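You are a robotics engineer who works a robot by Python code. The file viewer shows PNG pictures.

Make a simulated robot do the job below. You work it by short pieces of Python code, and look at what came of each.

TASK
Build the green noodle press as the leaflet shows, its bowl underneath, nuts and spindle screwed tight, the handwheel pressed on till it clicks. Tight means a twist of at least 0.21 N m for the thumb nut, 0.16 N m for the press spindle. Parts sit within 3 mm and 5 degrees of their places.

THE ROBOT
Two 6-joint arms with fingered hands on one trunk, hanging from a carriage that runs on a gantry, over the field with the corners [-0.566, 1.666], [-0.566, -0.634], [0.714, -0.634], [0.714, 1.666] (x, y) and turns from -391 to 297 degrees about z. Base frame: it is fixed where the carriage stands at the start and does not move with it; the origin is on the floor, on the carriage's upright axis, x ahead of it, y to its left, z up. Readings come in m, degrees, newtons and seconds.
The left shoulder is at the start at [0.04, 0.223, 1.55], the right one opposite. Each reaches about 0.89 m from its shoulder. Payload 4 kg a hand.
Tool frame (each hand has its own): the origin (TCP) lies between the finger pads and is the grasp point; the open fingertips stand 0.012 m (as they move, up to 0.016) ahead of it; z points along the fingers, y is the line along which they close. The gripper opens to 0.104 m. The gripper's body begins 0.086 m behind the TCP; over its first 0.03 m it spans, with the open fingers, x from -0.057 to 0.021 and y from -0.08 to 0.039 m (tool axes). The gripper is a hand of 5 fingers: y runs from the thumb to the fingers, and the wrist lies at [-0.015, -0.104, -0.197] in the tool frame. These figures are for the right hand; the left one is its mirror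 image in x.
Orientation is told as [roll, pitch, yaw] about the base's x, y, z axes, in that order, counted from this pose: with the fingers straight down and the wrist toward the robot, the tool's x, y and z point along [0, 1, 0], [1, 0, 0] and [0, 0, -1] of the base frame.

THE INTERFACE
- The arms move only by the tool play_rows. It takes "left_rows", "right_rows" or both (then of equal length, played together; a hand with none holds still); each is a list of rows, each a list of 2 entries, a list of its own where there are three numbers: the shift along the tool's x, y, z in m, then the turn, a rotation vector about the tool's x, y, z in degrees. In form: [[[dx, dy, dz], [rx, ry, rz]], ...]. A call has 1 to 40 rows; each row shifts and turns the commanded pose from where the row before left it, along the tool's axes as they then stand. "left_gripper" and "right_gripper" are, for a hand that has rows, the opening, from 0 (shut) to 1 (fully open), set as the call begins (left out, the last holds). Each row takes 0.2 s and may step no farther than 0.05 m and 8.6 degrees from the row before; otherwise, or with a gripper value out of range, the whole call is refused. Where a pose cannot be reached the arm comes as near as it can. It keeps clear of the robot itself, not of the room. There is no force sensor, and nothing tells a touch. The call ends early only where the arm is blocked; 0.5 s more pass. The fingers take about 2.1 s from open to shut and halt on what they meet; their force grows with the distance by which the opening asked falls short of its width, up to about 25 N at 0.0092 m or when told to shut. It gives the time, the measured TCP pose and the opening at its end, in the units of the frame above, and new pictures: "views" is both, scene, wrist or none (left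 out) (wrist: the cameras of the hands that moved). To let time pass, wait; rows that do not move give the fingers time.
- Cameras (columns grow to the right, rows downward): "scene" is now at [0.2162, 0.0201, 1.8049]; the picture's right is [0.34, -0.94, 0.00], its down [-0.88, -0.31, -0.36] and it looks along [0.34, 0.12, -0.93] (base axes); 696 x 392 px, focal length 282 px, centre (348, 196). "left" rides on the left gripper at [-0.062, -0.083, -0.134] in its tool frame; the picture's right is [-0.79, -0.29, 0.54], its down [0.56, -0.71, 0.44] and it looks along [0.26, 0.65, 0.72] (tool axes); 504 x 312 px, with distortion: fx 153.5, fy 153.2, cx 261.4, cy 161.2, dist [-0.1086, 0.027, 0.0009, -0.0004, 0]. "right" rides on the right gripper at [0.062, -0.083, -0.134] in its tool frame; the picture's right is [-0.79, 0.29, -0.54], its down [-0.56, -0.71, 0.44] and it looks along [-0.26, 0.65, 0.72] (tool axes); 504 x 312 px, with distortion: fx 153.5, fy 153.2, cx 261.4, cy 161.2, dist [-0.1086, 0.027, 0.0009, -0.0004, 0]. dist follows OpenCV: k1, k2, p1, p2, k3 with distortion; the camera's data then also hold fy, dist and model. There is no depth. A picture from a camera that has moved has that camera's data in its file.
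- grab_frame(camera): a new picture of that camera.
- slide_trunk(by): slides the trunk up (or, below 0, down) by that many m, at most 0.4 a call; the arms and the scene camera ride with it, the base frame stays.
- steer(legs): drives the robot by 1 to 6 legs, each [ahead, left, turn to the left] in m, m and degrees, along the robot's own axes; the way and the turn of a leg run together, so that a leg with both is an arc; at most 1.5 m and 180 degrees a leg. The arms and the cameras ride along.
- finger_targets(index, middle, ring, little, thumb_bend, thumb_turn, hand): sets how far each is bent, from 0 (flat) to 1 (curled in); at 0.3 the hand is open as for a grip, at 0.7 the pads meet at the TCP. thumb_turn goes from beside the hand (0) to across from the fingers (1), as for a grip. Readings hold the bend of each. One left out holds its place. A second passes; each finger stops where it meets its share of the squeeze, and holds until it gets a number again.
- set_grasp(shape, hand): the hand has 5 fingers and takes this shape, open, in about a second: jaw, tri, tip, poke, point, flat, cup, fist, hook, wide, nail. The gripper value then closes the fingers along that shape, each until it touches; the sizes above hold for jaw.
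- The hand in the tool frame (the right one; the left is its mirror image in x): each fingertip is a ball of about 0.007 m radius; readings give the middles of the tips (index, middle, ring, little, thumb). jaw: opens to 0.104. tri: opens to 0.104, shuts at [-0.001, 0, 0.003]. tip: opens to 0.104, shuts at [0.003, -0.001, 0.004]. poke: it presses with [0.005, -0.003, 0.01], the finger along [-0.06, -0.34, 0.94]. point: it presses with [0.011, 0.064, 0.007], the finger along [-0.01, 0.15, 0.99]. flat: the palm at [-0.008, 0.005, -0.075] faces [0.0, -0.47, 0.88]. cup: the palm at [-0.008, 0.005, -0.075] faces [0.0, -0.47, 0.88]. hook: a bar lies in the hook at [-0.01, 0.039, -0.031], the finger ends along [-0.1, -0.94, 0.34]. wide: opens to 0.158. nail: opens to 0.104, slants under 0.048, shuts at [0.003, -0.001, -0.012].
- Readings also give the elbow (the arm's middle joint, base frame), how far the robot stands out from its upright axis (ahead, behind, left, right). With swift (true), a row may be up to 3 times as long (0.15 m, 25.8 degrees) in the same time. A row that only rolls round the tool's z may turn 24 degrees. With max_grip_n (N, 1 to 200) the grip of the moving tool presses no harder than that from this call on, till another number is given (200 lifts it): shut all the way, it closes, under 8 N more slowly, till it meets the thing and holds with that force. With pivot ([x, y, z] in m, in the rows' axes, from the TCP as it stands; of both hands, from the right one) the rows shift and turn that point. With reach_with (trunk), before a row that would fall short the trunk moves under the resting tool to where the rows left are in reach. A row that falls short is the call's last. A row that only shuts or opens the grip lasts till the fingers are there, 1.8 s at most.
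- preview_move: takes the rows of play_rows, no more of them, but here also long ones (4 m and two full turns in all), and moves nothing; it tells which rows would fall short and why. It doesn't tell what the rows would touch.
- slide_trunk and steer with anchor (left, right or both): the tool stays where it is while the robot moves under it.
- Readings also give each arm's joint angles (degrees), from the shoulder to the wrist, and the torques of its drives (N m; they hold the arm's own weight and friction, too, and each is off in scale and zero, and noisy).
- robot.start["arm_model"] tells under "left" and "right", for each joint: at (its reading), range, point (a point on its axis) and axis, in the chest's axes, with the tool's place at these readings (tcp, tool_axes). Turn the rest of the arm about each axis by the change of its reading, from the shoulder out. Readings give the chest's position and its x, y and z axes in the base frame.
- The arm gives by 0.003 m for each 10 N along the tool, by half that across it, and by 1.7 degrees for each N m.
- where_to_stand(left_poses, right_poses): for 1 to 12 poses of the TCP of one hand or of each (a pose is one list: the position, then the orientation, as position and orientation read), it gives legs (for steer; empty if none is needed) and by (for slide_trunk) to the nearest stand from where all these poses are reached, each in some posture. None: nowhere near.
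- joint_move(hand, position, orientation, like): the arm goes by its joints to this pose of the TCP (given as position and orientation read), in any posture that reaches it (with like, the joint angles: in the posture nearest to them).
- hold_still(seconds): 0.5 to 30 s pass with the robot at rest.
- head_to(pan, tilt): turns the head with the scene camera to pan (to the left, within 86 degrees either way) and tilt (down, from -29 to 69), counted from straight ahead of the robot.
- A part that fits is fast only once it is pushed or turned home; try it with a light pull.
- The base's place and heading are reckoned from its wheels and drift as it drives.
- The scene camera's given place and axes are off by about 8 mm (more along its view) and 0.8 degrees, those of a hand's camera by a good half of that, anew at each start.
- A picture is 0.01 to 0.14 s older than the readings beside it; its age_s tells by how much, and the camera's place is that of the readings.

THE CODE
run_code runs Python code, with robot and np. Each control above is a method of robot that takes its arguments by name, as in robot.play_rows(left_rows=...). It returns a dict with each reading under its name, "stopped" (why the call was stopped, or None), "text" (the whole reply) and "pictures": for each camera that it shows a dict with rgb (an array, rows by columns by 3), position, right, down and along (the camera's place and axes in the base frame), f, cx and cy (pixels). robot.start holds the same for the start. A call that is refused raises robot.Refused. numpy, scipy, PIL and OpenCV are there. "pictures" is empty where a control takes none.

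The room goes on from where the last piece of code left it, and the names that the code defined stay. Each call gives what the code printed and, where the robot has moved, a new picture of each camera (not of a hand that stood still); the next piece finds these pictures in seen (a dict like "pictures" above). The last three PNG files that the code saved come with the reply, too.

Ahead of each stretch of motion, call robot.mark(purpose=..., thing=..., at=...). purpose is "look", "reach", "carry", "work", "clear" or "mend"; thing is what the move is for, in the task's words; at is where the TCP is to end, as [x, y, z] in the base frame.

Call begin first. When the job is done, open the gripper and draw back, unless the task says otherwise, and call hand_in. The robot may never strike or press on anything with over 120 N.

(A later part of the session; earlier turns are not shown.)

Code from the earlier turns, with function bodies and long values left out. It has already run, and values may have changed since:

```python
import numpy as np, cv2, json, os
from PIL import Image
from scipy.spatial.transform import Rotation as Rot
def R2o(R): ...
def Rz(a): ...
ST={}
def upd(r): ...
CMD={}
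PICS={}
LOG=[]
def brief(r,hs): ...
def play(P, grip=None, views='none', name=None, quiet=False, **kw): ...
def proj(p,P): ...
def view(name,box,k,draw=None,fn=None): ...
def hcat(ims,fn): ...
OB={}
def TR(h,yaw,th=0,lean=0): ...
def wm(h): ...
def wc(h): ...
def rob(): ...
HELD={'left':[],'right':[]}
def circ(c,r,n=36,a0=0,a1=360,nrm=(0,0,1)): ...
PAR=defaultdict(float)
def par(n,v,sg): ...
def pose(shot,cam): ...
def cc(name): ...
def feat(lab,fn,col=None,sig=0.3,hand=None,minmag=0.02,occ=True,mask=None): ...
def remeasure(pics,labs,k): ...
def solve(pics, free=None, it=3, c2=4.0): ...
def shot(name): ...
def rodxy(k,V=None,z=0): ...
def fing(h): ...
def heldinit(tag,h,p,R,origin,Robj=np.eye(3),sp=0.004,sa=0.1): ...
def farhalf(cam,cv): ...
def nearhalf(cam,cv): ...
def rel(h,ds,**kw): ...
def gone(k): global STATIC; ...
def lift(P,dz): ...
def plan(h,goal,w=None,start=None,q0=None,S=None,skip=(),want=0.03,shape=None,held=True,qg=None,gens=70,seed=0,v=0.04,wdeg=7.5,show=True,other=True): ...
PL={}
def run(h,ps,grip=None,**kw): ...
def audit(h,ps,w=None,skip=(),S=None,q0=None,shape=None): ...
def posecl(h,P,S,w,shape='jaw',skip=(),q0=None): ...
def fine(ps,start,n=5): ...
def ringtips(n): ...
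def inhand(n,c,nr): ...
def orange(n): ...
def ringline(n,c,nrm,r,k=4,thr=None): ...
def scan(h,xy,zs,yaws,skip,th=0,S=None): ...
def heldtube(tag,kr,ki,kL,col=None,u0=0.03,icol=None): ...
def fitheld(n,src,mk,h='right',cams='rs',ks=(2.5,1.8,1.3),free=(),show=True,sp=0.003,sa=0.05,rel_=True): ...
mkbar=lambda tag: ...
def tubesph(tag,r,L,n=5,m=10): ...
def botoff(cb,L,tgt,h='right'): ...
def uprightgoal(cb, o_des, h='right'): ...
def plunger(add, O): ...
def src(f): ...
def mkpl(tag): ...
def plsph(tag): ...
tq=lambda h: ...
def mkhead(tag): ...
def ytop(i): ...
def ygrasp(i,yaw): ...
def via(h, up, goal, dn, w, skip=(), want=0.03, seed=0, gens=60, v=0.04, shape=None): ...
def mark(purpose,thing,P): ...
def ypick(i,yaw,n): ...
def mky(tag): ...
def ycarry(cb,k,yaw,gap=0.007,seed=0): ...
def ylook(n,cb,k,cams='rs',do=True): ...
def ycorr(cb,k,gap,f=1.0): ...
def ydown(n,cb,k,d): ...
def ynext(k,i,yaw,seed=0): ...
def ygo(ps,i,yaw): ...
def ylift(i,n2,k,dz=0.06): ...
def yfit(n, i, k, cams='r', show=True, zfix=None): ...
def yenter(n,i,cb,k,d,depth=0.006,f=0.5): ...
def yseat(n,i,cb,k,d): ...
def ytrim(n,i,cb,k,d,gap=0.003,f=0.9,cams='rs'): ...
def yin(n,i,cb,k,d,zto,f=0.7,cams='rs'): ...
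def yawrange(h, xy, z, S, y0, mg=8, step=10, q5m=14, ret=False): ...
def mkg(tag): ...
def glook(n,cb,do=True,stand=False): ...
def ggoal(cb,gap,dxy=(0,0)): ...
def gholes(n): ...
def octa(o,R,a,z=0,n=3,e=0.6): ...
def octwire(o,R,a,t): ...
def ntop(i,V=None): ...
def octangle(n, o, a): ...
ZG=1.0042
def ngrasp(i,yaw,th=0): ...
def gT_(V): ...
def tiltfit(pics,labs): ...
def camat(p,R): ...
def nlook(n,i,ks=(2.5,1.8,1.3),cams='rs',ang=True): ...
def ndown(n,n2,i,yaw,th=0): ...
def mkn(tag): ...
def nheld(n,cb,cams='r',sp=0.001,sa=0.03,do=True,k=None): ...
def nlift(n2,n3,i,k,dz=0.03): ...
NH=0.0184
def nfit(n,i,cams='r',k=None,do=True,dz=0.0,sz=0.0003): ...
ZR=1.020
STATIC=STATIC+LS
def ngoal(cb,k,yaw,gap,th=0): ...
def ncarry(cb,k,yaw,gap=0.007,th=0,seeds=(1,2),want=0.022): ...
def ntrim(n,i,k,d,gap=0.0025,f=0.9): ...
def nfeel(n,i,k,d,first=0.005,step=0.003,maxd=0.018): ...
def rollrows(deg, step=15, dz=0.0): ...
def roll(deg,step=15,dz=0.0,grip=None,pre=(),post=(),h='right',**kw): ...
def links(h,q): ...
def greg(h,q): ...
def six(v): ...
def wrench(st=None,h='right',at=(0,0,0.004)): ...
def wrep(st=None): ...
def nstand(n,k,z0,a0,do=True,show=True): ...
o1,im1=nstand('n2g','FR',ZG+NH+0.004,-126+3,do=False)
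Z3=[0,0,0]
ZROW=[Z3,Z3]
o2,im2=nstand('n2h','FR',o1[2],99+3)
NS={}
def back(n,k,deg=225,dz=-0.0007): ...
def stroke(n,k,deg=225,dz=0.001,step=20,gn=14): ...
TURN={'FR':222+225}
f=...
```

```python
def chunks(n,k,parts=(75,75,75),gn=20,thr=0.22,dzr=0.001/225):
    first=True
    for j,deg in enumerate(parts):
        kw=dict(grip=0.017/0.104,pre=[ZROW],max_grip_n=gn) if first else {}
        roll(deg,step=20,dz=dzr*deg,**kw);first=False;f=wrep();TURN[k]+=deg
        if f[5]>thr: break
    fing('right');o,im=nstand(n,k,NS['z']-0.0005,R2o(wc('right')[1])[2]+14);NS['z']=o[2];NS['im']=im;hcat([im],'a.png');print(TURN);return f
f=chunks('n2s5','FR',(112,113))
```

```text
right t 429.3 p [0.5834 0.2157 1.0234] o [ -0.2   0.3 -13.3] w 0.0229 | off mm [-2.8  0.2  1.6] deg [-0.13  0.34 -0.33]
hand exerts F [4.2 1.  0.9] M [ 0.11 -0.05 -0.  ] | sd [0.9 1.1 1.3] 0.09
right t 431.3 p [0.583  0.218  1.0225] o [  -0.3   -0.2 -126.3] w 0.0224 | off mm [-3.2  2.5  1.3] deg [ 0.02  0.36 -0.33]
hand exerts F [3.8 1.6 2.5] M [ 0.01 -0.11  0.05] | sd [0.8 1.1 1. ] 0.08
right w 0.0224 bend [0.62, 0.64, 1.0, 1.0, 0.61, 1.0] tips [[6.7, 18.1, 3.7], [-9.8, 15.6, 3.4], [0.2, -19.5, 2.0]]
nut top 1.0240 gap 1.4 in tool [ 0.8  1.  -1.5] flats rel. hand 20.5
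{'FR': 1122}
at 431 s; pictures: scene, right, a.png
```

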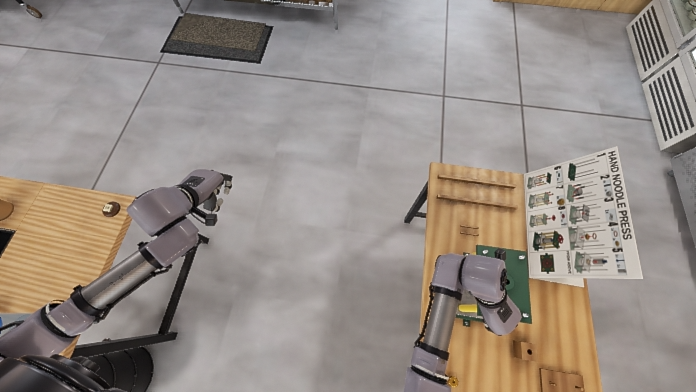

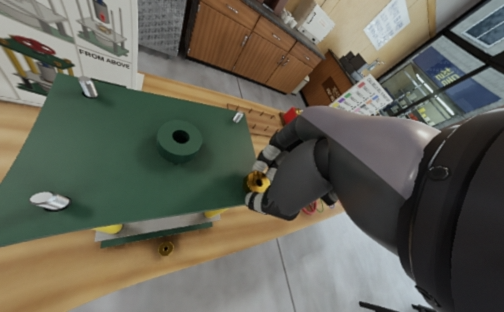

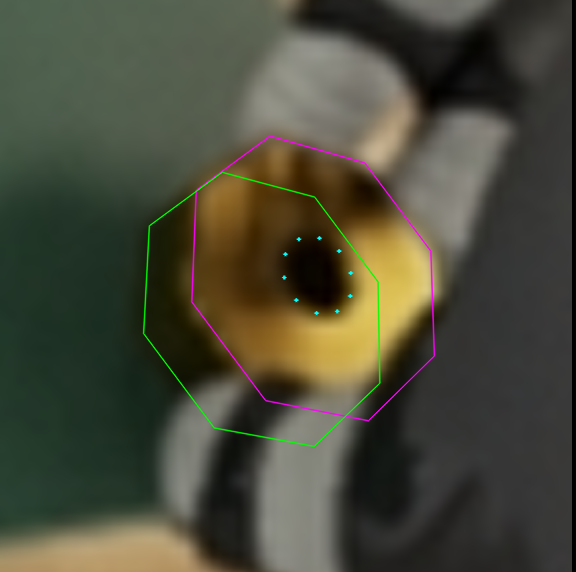

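```python
def roll(deg,step=15,dz=0.0,grip=None,pre=(),post=(),h='right',dw=None,**kw):
    rows=rollrows(deg,step,dz)
    if dw is not None:   # a world shift spread over the rows
        R=CMD[h][1]
        for row in rows:
            row[0]=[float(x) for x in np.array(row[0])+R.T@np.array(dw)*row[1][2]/deg];R=R@Rot.from_rotvec(np.radians(row[1])).as_matrix()
    rows=list(pre)+rows+list(post);a=dict(kw);a[h+'_rows']=rows
    if grip is not None: a[h+'_gripper']=float(grip)
    r=robot.play_rows(**a);upd(r);LOG.append({k:v for k,v in r.items() if k!='pictures'})
    p,R=CMD[h]
    for s_,t_ in rows: p=p+R@np.array(s_);R=R@Rot.from_rotvec(np.radians(t_)).as_matrix()
    CMD[h]=(p,R);brief(r,[h]);
    if r.get('stopped') or 'short' in r['text']: print(r['text'][:600])
    return r
def back(n,k,deg=225,dz=-0.0002,dw=None):
    roll(-deg,step=23,dz=dz,grip=0.041/0.104,pre=[ZROW],dw=dw)
    o,im=nstand(n,k,NS['z'],R2o(wc('right')[1])[2]+NS.get('a',10));NS['z']=o[2];hcat([NS['im'],im],'a.png');return o
NS['a']=15
back('n2r5','FR',dw=[-0.001,0.0005,0])
f=chunks('n2s6','FR')
```

```text
right t 435.2 p [0.5835 0.2177 1.0221] o [-0.3 -0.1 98.7] w 0.0422 | off mm [-1.7  1.7  0.7] deg [ 0.15 -0.28 -0.33]
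nut top 1.0227 gap 0.1 in tool [ 0.1 -0.9 -1.4] flats rel. hand 16.5
right t 437.6 p [0.5825 0.2156 1.0229] o [ 0.1  0.  23.9] w 0.0232 | off mm [-2.7 -0.4  1.8] deg [ 0.09  0.04 -0.13]
hand exerts F [3.6 1.3 0.1] M [-0.03 -0.07  0.02] | sd [0.8 1.1 1.5] 0.09
right t 439.0 p [0.5832 0.217  1.0217] o [  0.1   0.1 -51. ] w 0.0227 | off mm [-2.   1.   0.9] deg [ 0.14 -0.01 -0.03]
hand exerts F [3.2 0.1 4.1] M [ 0.04 -0.09  0.05] | sd [0.9 1.4 1.4] 0.09
right t 440.5 p [0.5828 0.2175 1.0203] o [   0.    -0.2 -126.3] w 0.0228 | off mm [-2.4  1.5 -0.1] deg [-0.16  0.12 -0.33]
hand exerts F [0.2 1.2 2.2] M [-0.01 -0.1   0.03] | sd [0.8 1.1 1. ] 0.08
right w 0.0228 bend [0.62, 0.64, 1.0, 1.0, 0.61, 1.0] tips [[6.9, 18.7, 3.9], [-9.9, 16.4, 3.3], [1.2, -18.7, 2.8]]
nut top 1.0231 gap 0.5 in tool [ 0.7  1.4 -1.4] flats rel. hand 15.1
{'FR': 1347}
at 441 s; pictures: scene, a.png
```

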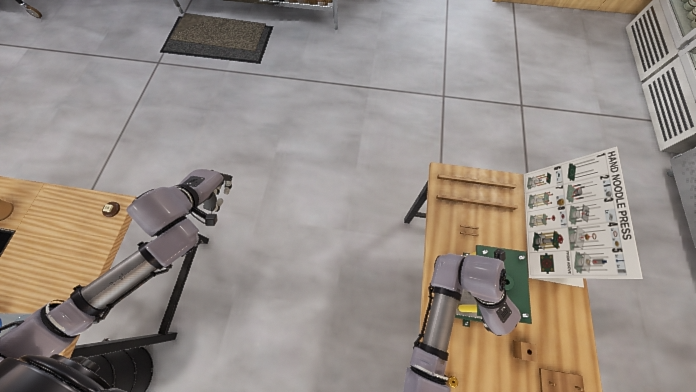

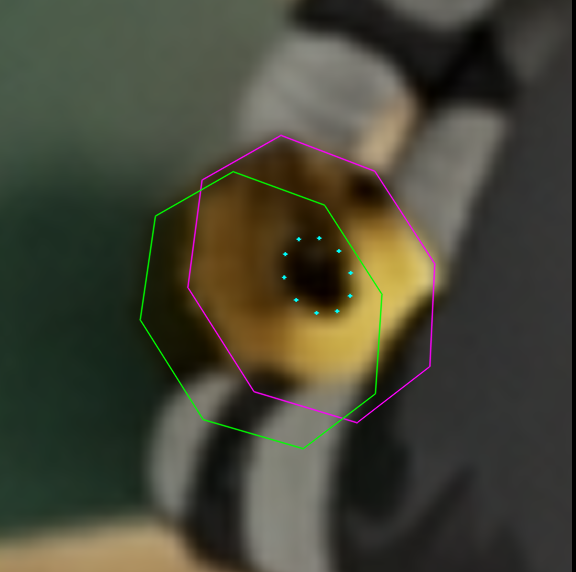

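```python
back('n2r6','FR',dz=-0.0004)
f=chunks('n2s7','FR',(45,45,45,45,45))
```

```text
right t 444.4 p [0.5835 0.2158 1.0214] o [ 0.1  0.  98.6] w 0.0414 | off mm [-1.7 -0.2  0.6] deg [-0.02  0.1  -0.43]
nut top 1.0224 gap -0.2 in tool [-0.2 -0.6 -1.7] flats rel. hand 14.7
right t 446.7 p [0.5834 0.2148 1.0213] o [ 0.1  0.1 53.5] w 0.0217 | off mm [-1.8 -1.2  0.7] deg [-0.02  0.14 -0.53]
hand exerts F [1.6 3.2 1.8] M [ 0.02 -0.11  0.04] | sd [0.8 1.  1.4] 0.09
right t 447.8 p [0.5833 0.2149 1.0212] o [0.1 0.  8.8] w 0.0218 | off mm [-1.9 -1.1  0.8] deg [ 0.1   0.02 -0.23]
hand exerts F [3.8 0.9 1.9] M [-0.03 -0.   -0.05] | sd [0.8 1.1 1.4] 0.09
right t 449.1 p [0.5831 0.2153 1.0209] o [ -0.3   0.1 -36.5] w 0.0228 | off mm [-2.1 -0.7  0.7] deg [-0.18  0.26 -0.53]
hand exerts F [ 4.2 -1.2  1.2] M [-0.02  0.03  0.04] | sd [0.9 1.3 1.3] 0.09
right t 450.3 p [0.5831 0.2162 1.0212] o [  0.2  -0.1 -80.7] w 0.0222 | off mm [-2.1  0.2  1.2] deg [-0.07 -0.21  0.27]
hand exerts F [0.  1.3 4. ] M [-0.02  0.03  0.19] | sd [0.8 1.5 1.3] 0.08
right t 451.5 p [0.5886 0.2139 1.0199] o [   0.3    0.1 -125.6] w 0.0239 | off mm [ 3.4 -2.1  0.1] deg [-0.09 -0.3   0.37]
hand exerts F [-8.4 -0.2  1.5] M [-0.04  0.04  0.28] | sd [0.8 1.1 1. ] 0.08
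right w 0.0239 bend [0.65, 0.61, 1.0, 1.0, 0.6, 1.0] tips [[6.6, 15.5, 2.6], [-9.9, 18.4, 3.4], [-1.5, -18.5, 2.3]]
nut top 1.0225 gap -0.1 in tool [-4.3  1.  -1.3] flats rel. hand 21.7
{'FR': 1572}
at 451 s; pictures: scene, right, a.png
```

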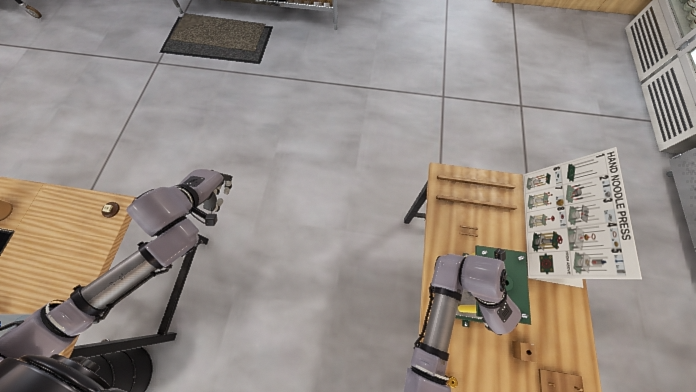

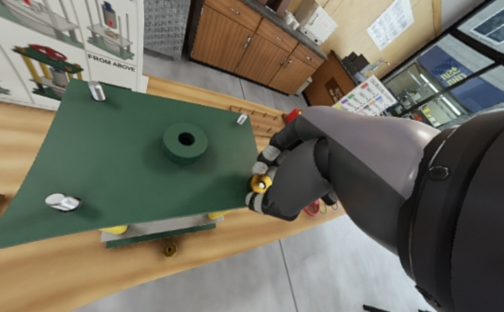

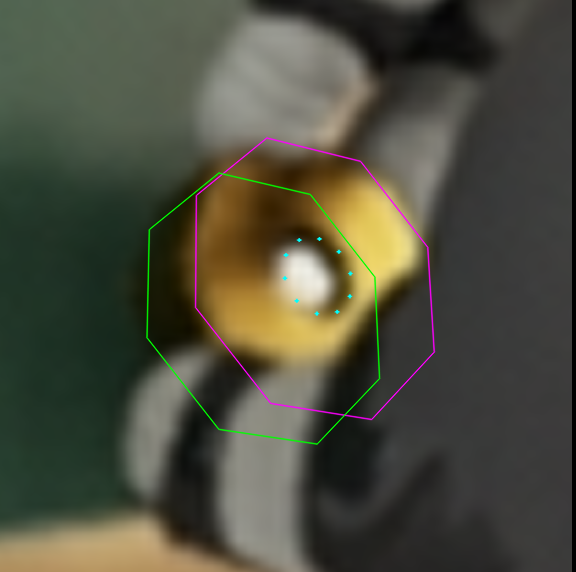

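```python
NS['z']=1.0223;NS['a']=20
o=back('n2r7','FR',deg=135,dz=-0.0003,dw=[-0.0005,-0.0003,0]);f0=wrep()
Image.fromarray(view('n2r7_r',(225,150,295,220),12)).save('b.png')
```

```text
right t 454.6 p [0.5826 0.2157 1.0196] o [-0.3  0.2  8.8] w 0.042 | off mm [-2.1  0.  -0.5] deg [-0.33  0.15 -0.23]
nut top 1.0238 gap 1.2 in tool [-0.7  0.7 -3.8] flats rel. hand 19.5
hand exerts F [0.5 0.2 0.9] M [ 0.02  0.01 -0.05] | sd [0.8 1.1 1.4] 0.09
at 455 s; pictures: scene, right, a.png, b.png
```

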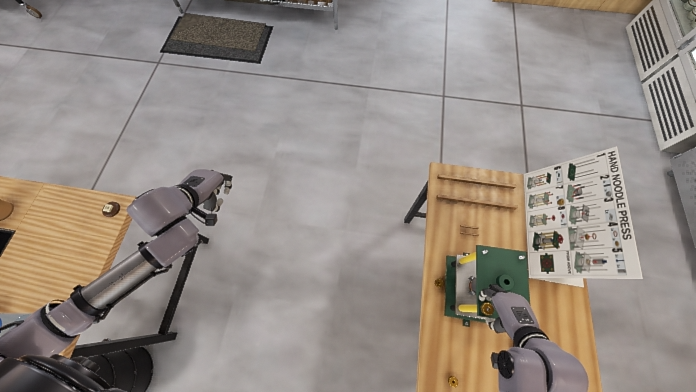

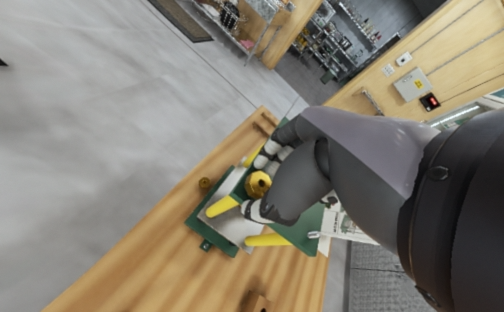

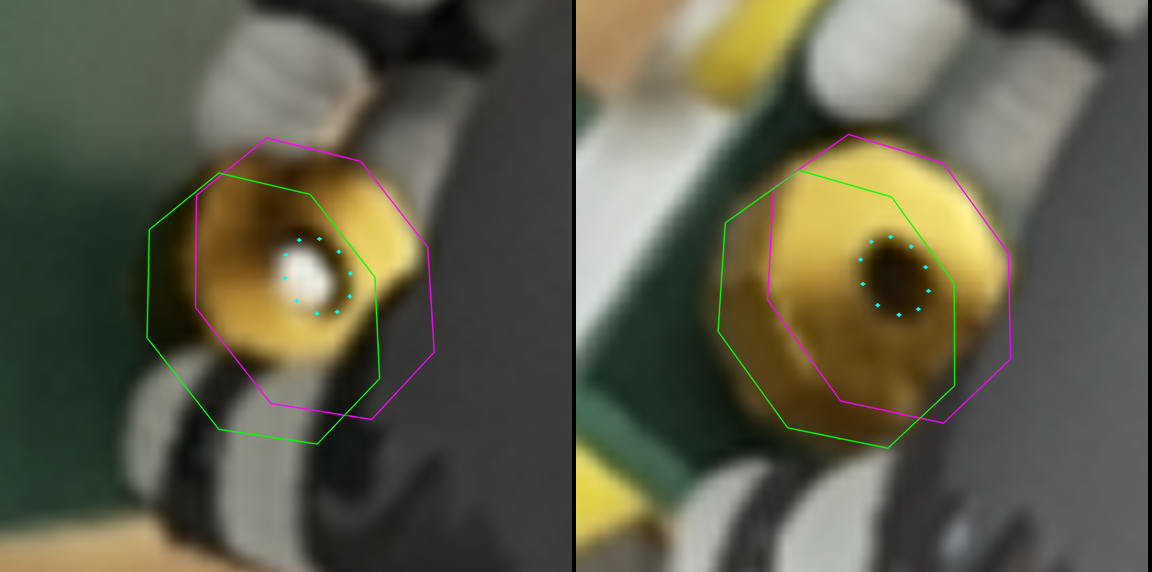

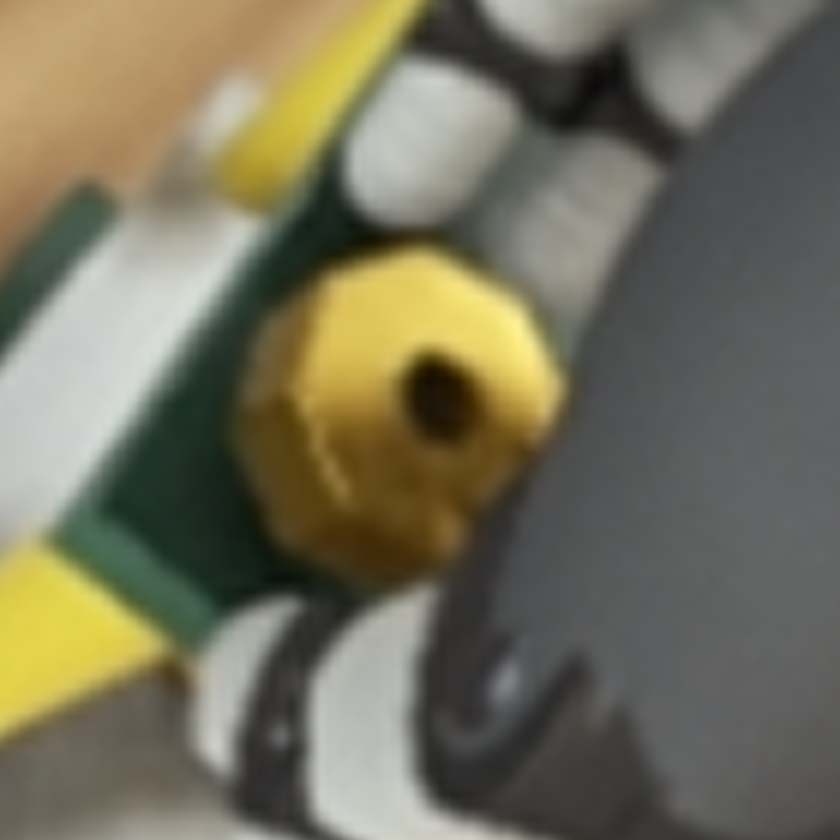

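```python
def nang(n,k,z=None): return octangle(n+'_r',rodxy(k,z=z or NS['z']),PAR['Na']-0.0002)
for n in('n2r5','n2r6','n2r7'): a_=nang(n,'FR',1.0228);print(n,a_,((a_-R2o(pose(n,'right')[1])[2]+22.5)%45-22.5).round(1))
def mnut(k,f=None):
    f=wrench()[0] if f is None else f;p,R=wm('right');r_=R.T@(rodxy(k,z=p[2])-p);return f[5]-(r_[0]*f[1]-r_[1]*f[0])
play({'right':[lift(CMD['right'],0.0007)]},0.008/0.104,max_grip_n=200);play({'right':[CMD['right']]},0.008/0.104);fing('right');f0=wrep()
for j in range(4):
    roll(10,step=20);f=wrep();print('M',round(mnut('FR',f),2),ST['right_joint torques'][-1]);fing('right');shot('n2t%d'%j)
    if mnut('FR',f)>0.42: break
hcat([view('n2t%d_r'%i_,(230,155,290,215),7) for i_ in range(j+1)],'a.png')
```

```text
n2r5 -9.0 -17.6
n2r6 -7.5 -16.0
n2r7 12.0 3.3
right t 455.9 p [0.583  0.2156 1.0202] o [-0.1  0.   8.5] w 0.0211 | off mm [-1.7 -0.1 -0.6] deg [-0.1  -0.02 -0.53]
right t 456.3 p [0.5832 0.2157 1.0203] o [-0.1  0.1  8.5] w 0.0209 | off mm [-1.5  0.  -0.5] deg [-0.11  0.08 -0.53]
right w 0.0209 bend [0.62, 0.63, 1.0, 1.0, 0.61, 1.0] tips [[6.9, 17.6, 3.2], [-10.0, 17.2, 4.1], [-0.1, -18.0, 1.5]]
hand exerts F [ 1.3  0.5 -0.4] M [ 0.01 -0.04  0.01] | sd [0.8 1.1 1.4] 0.09
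right t 457.0 p [0.5822 0.2169 1.0199] o [ 0.1 -0.1 -1.3] w 0.0197 | off mm [-2.5  1.2 -0.9] deg [ 0.1  -0.1  -0.33]
hand exerts F [-2.6 -0.4 -0.2] M [ 0.09 -0.02  0.1 ] | sd [0.9 1.1 1.3] 0.09
M 0.1 0.0
right w 0.0197 bend [0.63, 0.62, 1.0, 1.0, 0.61, 1.0] tips [[6.7, 16.6, 3.0], [-10.0, 17.2, 4.1], [-3.9, -16.4, 1.8]]
right t 457.7 p [0.5825 0.2173 1.02  ] o [  0.2  -0.2 -11. ] w 0.0193 | off mm [-2.2  1.6 -0.8] deg [ 0.16 -0.23 -0.03]
hand exerts F [-4.   0.5 -0.7] M [ 0.07 -0.01  0.37] | sd [0.9 1.1 1.3] 0.09
M 0.36 0.18
right w 0.0193 bend [0.63, 0.62, 1.0, 1.0, 0.61, 1.0] tips [[6.7, 16.6, 3.0], [-10.0, 17.2, 4.1], [-6.8, -16.8, 2.2]]
right t 458.4 p [0.5827 0.2164 1.0201] o [  0.2   0.  -20.7] w 0.0188 | off mm [-2.   0.7 -0.7] deg [ 0.19 -0.07  0.27]
hand exerts F [-0.3 -0.5 -1.5] M [ 0.02 -0.03  0.37] | sd [0.9 1.1 1.3] 0.09
M 0.37 0.3
right w 0.0188 bend [0.63, 0.62, 1.0, 1.0, 0.61, 1.0] tips [[6.7, 16.6, 3.0], [-10.0, 17.2, 4.1], [-5.5, -18.5, 2.3]]
right t 459.1 p [0.5844 0.2177 1.0205] o [  0.4   0.  -30.7] w 0.02 | off mm [-0.3  2.  -0.3] deg [ 0.34 -0.21  0.27]
hand exerts F [-1.7 -0.5 -0.2] M [ 0.05 -0.01  0.34] | sd [0.9 1.2 1.3] 0.09
M 0.33 0.22
right w 0.02 bend [0.64, 0.62, 1.0, 1.0, 0.61, 0.97] tips [[6.4, 16.0, 3.3], [-10.0, 17.2, 4.1], [7.1, -16.8, 1.5]]
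at 459 s; pictures: scene, right, a.png
```

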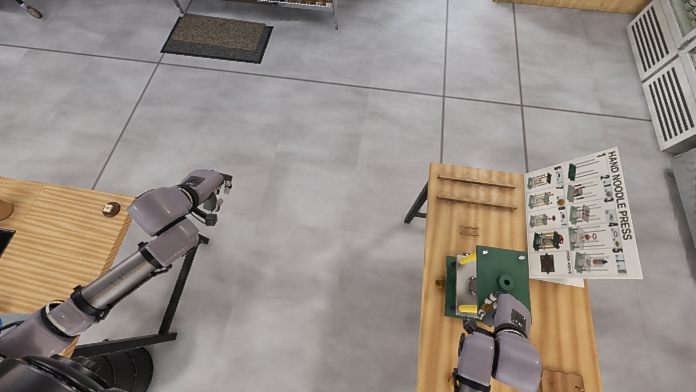

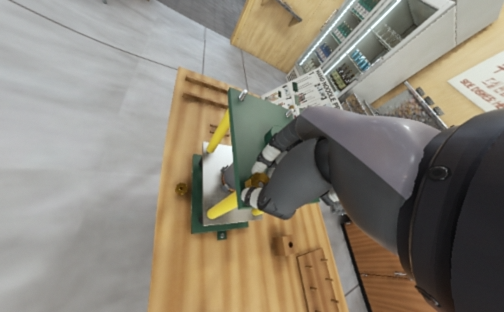

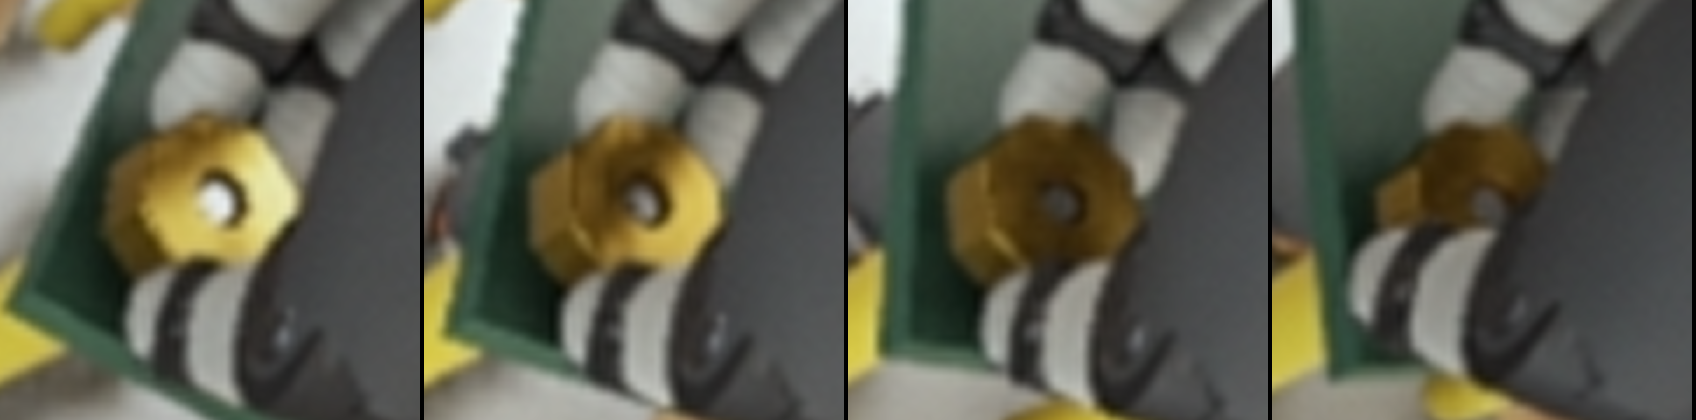

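```python
def nnext(k,i,yaw,th=0,want=0.022,seeds=(1,2),up=0.022,**kw):
    OB['nut'+k]=('c',*rodxy(k)[:2],0.015,ZG,ZG+NH);HELD['right']=[]
    gN=lift(ngrasp(i,yaw,th),0.024);A=lift(wc('right'),up);c_=[]
    for sd in seeds:
        ps=plan('right',lift(gN,0.018),w=0.044,start=A,want=want,gens=80,seed=sd,v=0.045,wdeg=8,**kw);c_.append((len(ps)+PL['right']['lack']*500,ps))
    ps=[lift(wc('right'),up*0.4),A]+min(c_,key=lambda c:c[0])[1]+[lift(gN,0.006),gN];audit('right',fine(ps,wc('right'),3)[4:],w=0.044)
    for p,R in ps: print(p.round(3),R2o(R).round(0))
    return ps
print([octangle(n,ntop(3),PAR['Na']-0.0002) for n in('n2b_r','n2c_r','n2a_r')])
ps=nnext('FR',3,40)
```

```text
[np.float64(10.5), np.float64(-9.0), np.float64(-9.0)]
right plan rows 13 len 0.37 (direct 0.33) minclear 0.015 lack 0.001 margin 15 q5 -39 q [ -31.   26.   74.   89.  -40. -104.]
right plan rows 13 len 0.37 (direct 0.33) minclear 0.015 lack 0.001 margin 15 q5 -40 q [ -31.   26.   74.   89.  -40. -104.]
right rows 47 err 0.0000 margin 15 jump 5 q5 -39 [ -27.   25.   67.   91.  -41. -109.] [(0.0122, 'nutFR', 't4'), (0.0171, 'N3', 't1'), (0.022, 'rodFR', 't4')]
[0.585 0.215 1.03 ] [  0.   0. -31.]
[0.585 0.215 1.043] [  0.   0. -31.]
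[0.57  0.213 1.051] [  0.  -2. -28.]
[0.549 0.219 1.059] [  1.  -3. -20.]
[0.53  0.228 1.056] [  1.  -3. -13.]
[0.512 0.236 1.042] [ 1. -2. -5.]
[0.493 0.24  1.019] [1. 0. 2.]
[0.472 0.239 0.987] [1. 3. 9.]
[0.451 0.233 0.951] [ 2.  5. 16.]
[0.429 0.227 0.915] [ 2.  6. 22.]
[0.409 0.22  0.879] [ 3.  7. 28.]
[0.392 0.216 0.849] [ 3.  6. 33.]
[0.378 0.214 0.824] [ 3.  4. 37.]
[0.367 0.212 0.806] [ 1.  1. 39.]
[0.363 0.211 0.8  ] [ 0.  0. 40.]
[0.363 0.211 0.788] [ 0.  0. 40.]
[0.363 0.211 0.782] [ 0.  0. 40.]
at 459 s; pictures: none, as the robot has not moved
```

```python
def ngo(ps,i,yaw,th=0):
    mark('clear','thumb nut',ps[1])
    play({'right':[CMD['right']]},0.044/0.104);fing('right')
    mark('reach','thumb nut',ngrasp(i,yaw,th));run('right',ps)
    return nlook('n%da'%i,i)
STATIC=[l for l in STATIC if not l.startswith('rodFR')]
t=ngo(ps,3,40)
Image.fromarray(view('n3a_s',(430,235,550,345),9)).save('b.png')
```

```text
right t 460.7 p [0.5835 0.2163 1.0217] o [  0.1  -0.1 -31.4] w 0.0439 | off mm [-1.2  0.6  0.9] deg [ 0.03 -0.14 -0.43]
right w 0.0439 bend [0.53, 0.53, 0.95, 0.96, 0.53, 1.0] tips [[7.9, 29.6, 3.7], [-10.3, 28.7, 4.9], [1.3, -30.0, 2.7]]
right t 464.6 p [0.3599 0.2147 0.7812] o [-0.1  0.1 39.7] w 0.0439 | off mm [-3.4  3.2 -1. ] deg [-0.14  0.01 -0.33]
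flats 0.0 had -6.6
n3a_r 29 med 0.32 jit [1.2 0.1 0.1] [ 0.05  0.01 -0.05]
n3a_s 123 med 0.12 jit [ 0.2  0.3 -0.2] [0.01 0.01 0.02]
top in tool [-4.4  1.1 22.4] flats -3.9 yaw [-0.1  0.1 39.6]
at 465 s; pictures: scene, right, a.png, b.png
```

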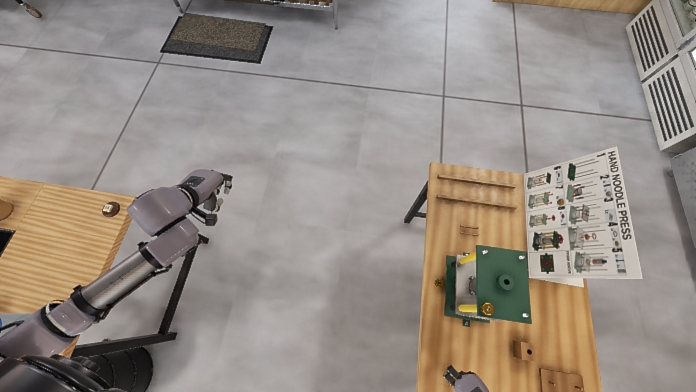

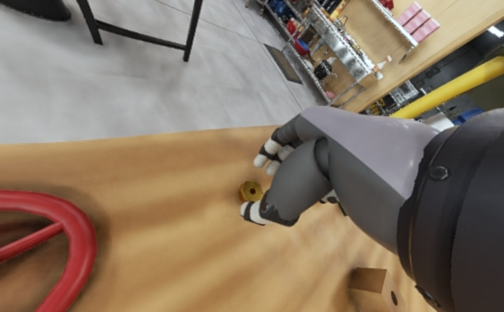

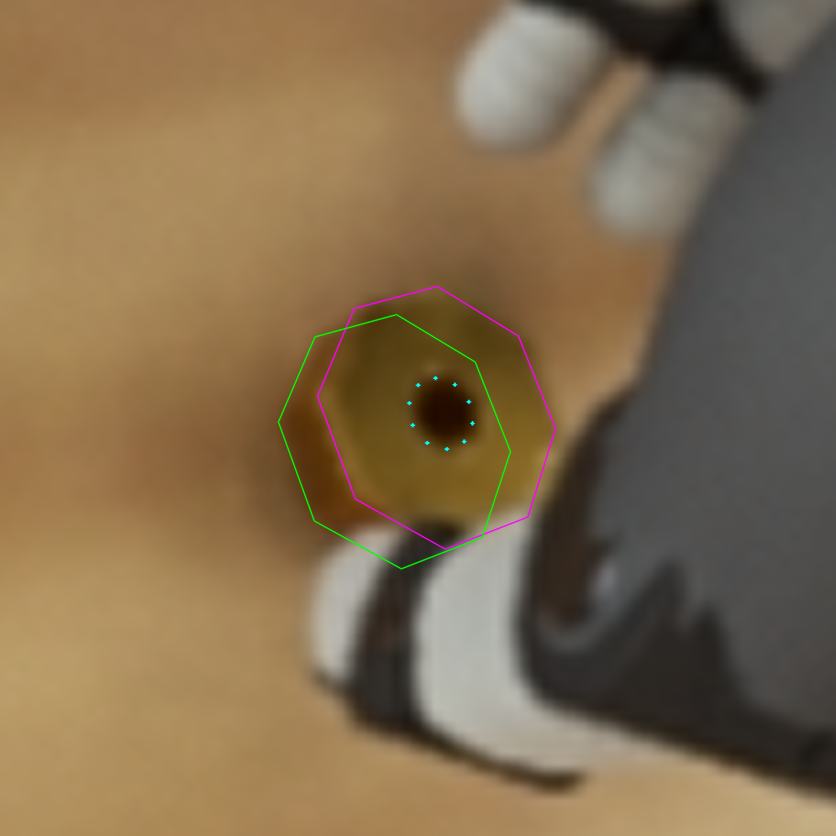

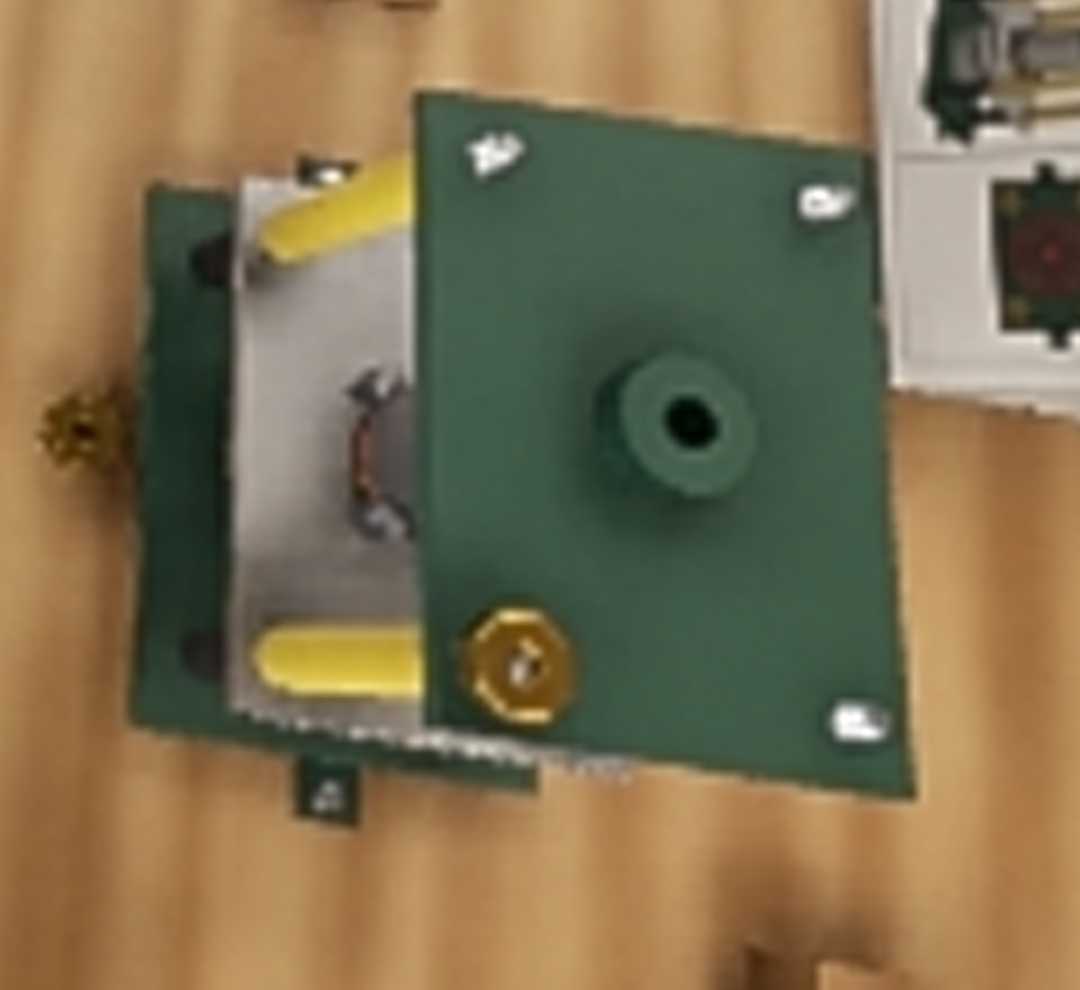

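```python
t=ndown('n3a','n3b',3,41)
assert abs(t[0]+0.001)<0.003 and abs(t[1])<0.003 and -0.0035<t[2]<0.001
def nlift(i,k,dz=0.03):
    n2='n%db'%i
    play({'right':[CMD['right']]},0.017/0.104,max_grip_n=20);fing('right')
    heldinit('N%d@%s'%(i,n2),'right',*pose(n2,'right'),ntop(i),Rz(np.degrees(PAR['N%da'%i])));gone('N%d'%i)
    mark('carry','thumb nut',(rodxy(k,z=ZR+0.006),TR('right',90)))
    rel('right',[[0,0,dz]],v=0.02);fing('right')
    return nfit('n%dc'%i,i)[0]
cb=nlift(3,'BL')
for yw in (100,95,90,0,-120,-125,-130): print(yw,posecl('right',ngoal(cb,'BL',yw,-0.012),rob(),0.024,'tri',skip=('rodBL',))[:3])
```

```text
right t 465.6 p [0.363  0.2095 0.7584] o [-0.1  0.1 40.9] w 0.0439 | off mm [-2.9  0.3 -0.1] deg [-0.24  0.03 -0.52]
n3b_r 35 med 0.37 jit [-0.4  1.2 -0.1] [ 0.05 -0.02 -0.07]
n3b_s 123 med 0.12 jit [ 0.2  0.3 -0.3] [0.02 0.01 0.02]
top in tool [-0.5  1.6 -0.6] flats -9.7 yaw [-0.1  0.1 40.8]
right t 467.1 p [0.363  0.2097 0.7584] o [-0.1  0.2 40.9] w 0.0246 | off mm [-2.9  0.5 -0.1] deg [-0.31  0.11 -0.52]
right w 0.0246 bend [0.62, 0.62, 0.99, 0.99, 0.6, 1.0] tips [[6.9, 18.1, 3.0], [-10.6, 17.5, 3.6], [-0.4, -19.1, 2.3]]
right t 468.2 p [0.3641 0.2106 0.789 ] o [-0.1  0.2 40.9] w 0.0218 | off mm [-1.8  1.4  0.5] deg [-0.31  0.11 -0.52]
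right w 0.0218 bend [0.62, 0.62, 1.0, 1.0, 0.61, 1.0] tips [[8.0, 17.4, 4.2], [-10.6, 17.5, 3.6], [0.5, -17.7, 2.0]]
in tool [-0.7  1.  -0.6] axis [ 0.5 -0.1] jit [ 0.7  0.4 -0.1]
100 (array([  43.,   20.,   35.,   44., -103., -126.]), 0.0, 12)
95 (array([  40.,   21.,   41.,   48., -102., -120.]), 0.0, 13)
90 (array([  37.,   22.,   46.,   51., -101., -114.]), 0.0, 14)
0 (array([  3.,  22.,  92.,  29., -58., -12.]), 0.0, 45)
-120 (array([ 25.,   1.,  59., -34., -96., 108.]), 0.0, 19)
-125 (array([ 26.,   1.,  57., -33., -98., 113.]), 0.0, 17)
-130 (array([  28.,    1.,   54.,  -31., -100.,  118.]), 0.0, 15)
at 468 s; pictures: scene, right, a.png
```

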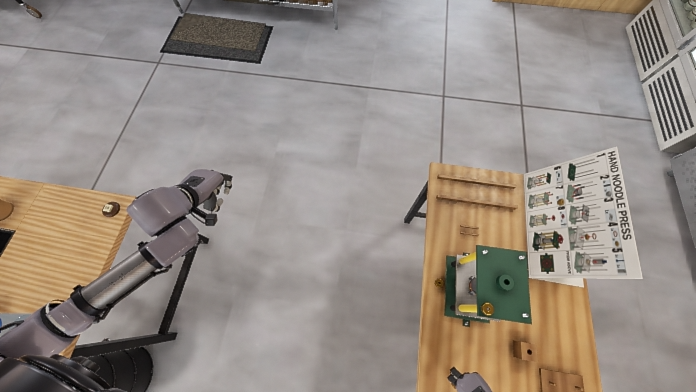

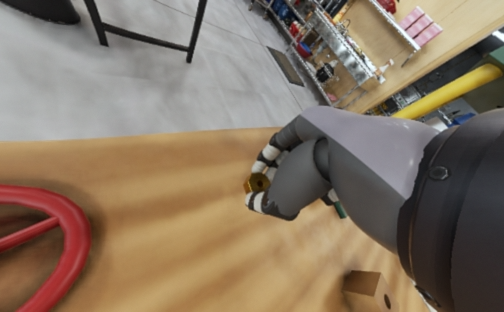

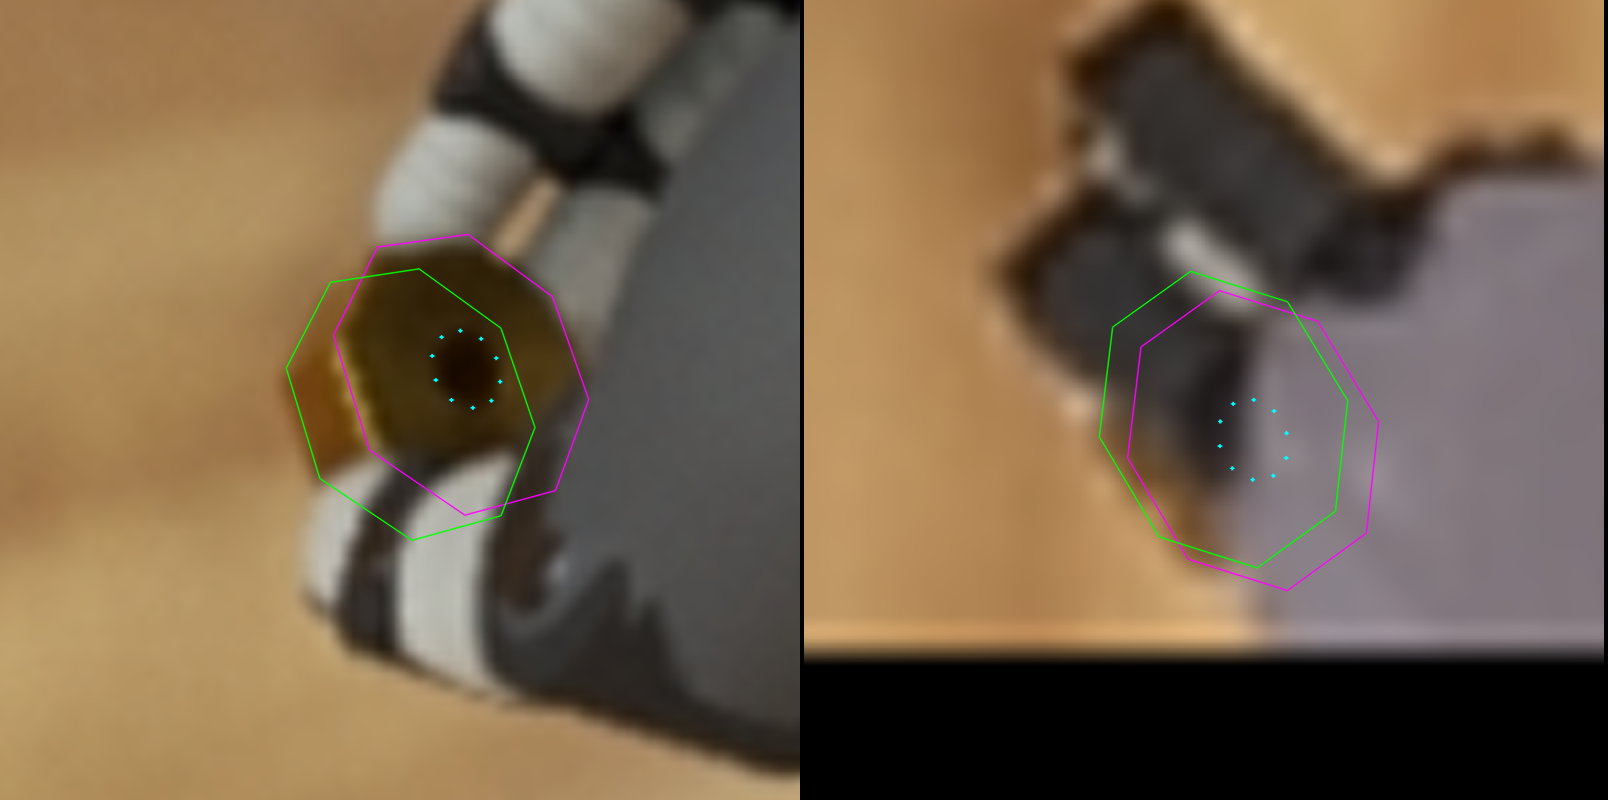

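```python
ps=ncarry(cb,'BL',92)
assert PL['right']['lack']<0.008
r=run('right',ps)
cb,d=nfit('n3d',3,cams='r',k='BL')
if np.hypot(*d[:2])>0.0009: cb,d=ntrim('n3e',3,'BL',d)
wrep()
```

```text
right plan rows 14 len 0.56 (direct 0.47) minclear 0.017 lack 0.005 margin 8 q5 -42 q [  35.   23.   56.   54. -107. -110.]
right plan rows 14 len 0.56 (direct 0.47) minclear 0.017 lack 0.005 margin 8 q5 -42 q [  35.   23.   56.   54. -107. -110.]
right rows 48 err 0.0000 margin 8 jump 2 q5 -42 [  36.   22.   51.   52. -105. -113.] [(0.0042, 'rodBL', 'held'), (0.0201, 'gtop', 'f0'), (0.0226, 'YSBR', 'f1')]
right t 471.9 p [0.7296 0.1142 1.0443] o [ 0.1 -0.2 91.7] w 0.0225 | off mm [-3.7 -0.7 -0.5] deg [ 0.2   0.11 -0.33]
in tool [-1.   0.9 -0.6] axis [ 0.5 -0.3] jit [ 0.  -0.1 -0.5]
bottom-tip [-2.8 -1.2  6. ]
right t 472.8 p [0.7332 0.1142 1.0422] o [ 0.1 -0.2 91.7] w 0.0225 | off mm [-2.6 -1.7  0.9] deg [ 0.2   0.11 -0.33]
in tool [-1.   0.9 -0.6] axis [ 0.5 -0.2] jit [-0.2  0.6 -0.7]
bottom-tip [0.6 0.1 3.2]
hand exerts F [-0.2 -0.2 -0.7] M [0.   0.01 0.01] | sd [0.7 0.7 0.9] 0.08
at 473 s; pictures: scene, right, a.png
```

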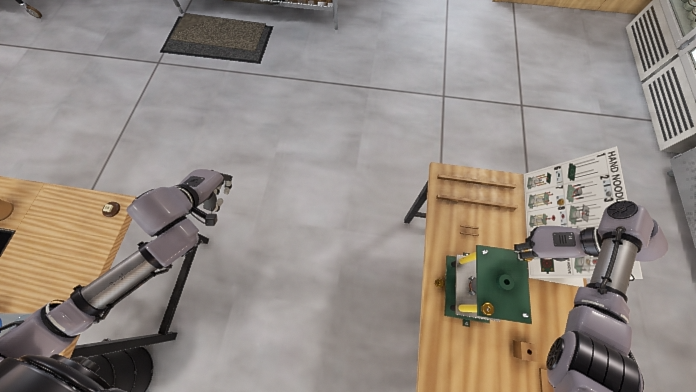

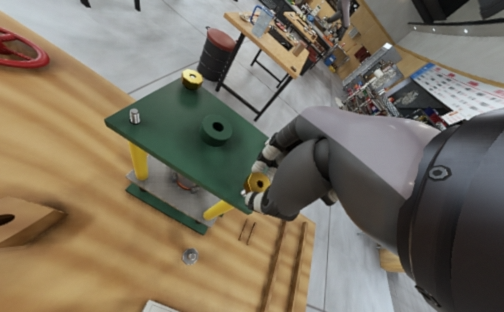

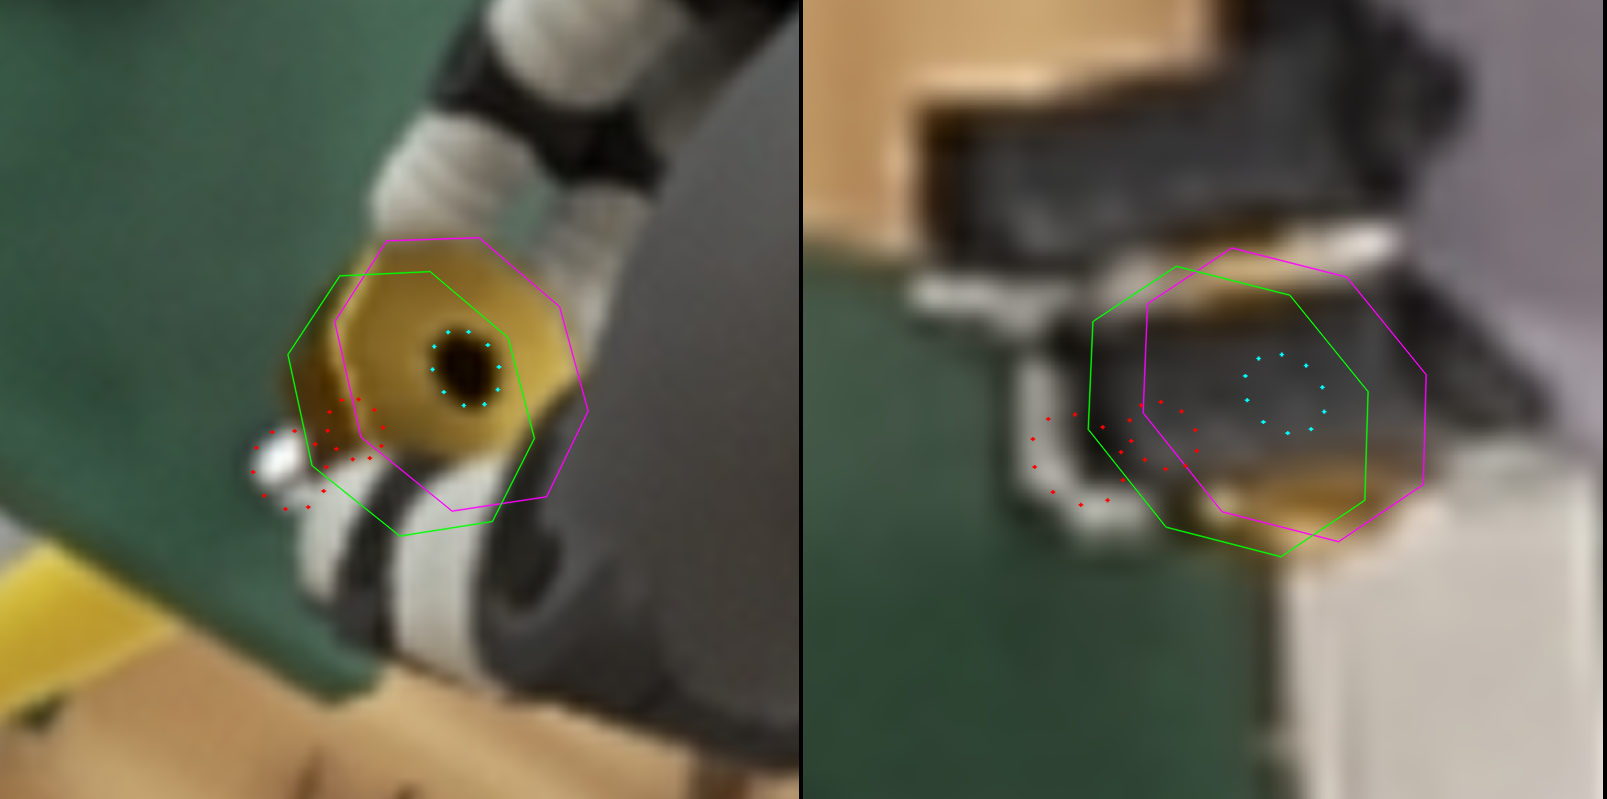

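```python
def non(n,i,k,d):
    f0=wrench()[0];rel('right',[[-d[0]*0.5,-d[1]*0.5,-0.001],[-d[0]*0.5,-d[1]*0.5,-d[2]-0.0035]],v=0.0035,blend=0);f=wrep()
    if f[2]-f0[2]>3.5: print('caught');return nfit(n,i,k=k)+(False,)
    rel('right',[[0,0,-0.0103]],v=0.004);f=wrep()
    cb,d=nfit(n,i,k=k);return cb,d,True
cb,d,ok=non('n3f',3,'BL',d)
```

```text
right t 473.7 p [0.7335 0.1153 1.0352] o [ 0.1 -0.2 91.7] w 0.0225 | off mm [-2.  -0.6  0.6] deg [ 0.2   0.11 -0.33]
hand exerts F [-0.4 -0.4 -1.1] M [-0.    0.02 -0.03] | sd [0.7 0.7 0.9] 0.08
right t 475.0 p [0.7337 0.1158 1.0264] o [ 0.  -0.3 91.7] w 0.0236 | off mm [-1.8 -0.1  2.1] deg [ 0.3   0.01 -0.33]
hand exerts F [-2.2 -1.5  6.2] M [ 0.02  0.06 -0.03] | sd [0.7 0.7 0.9] 0.08
in tool [-0.8  1.6 -0.7] axis [ 0.4 -0.7] jit [-0.9 -0.6 -1. ]
bottom-tip [  0.5   0.9 -12.2]
at 475 s; pictures: scene, right, a.png
```

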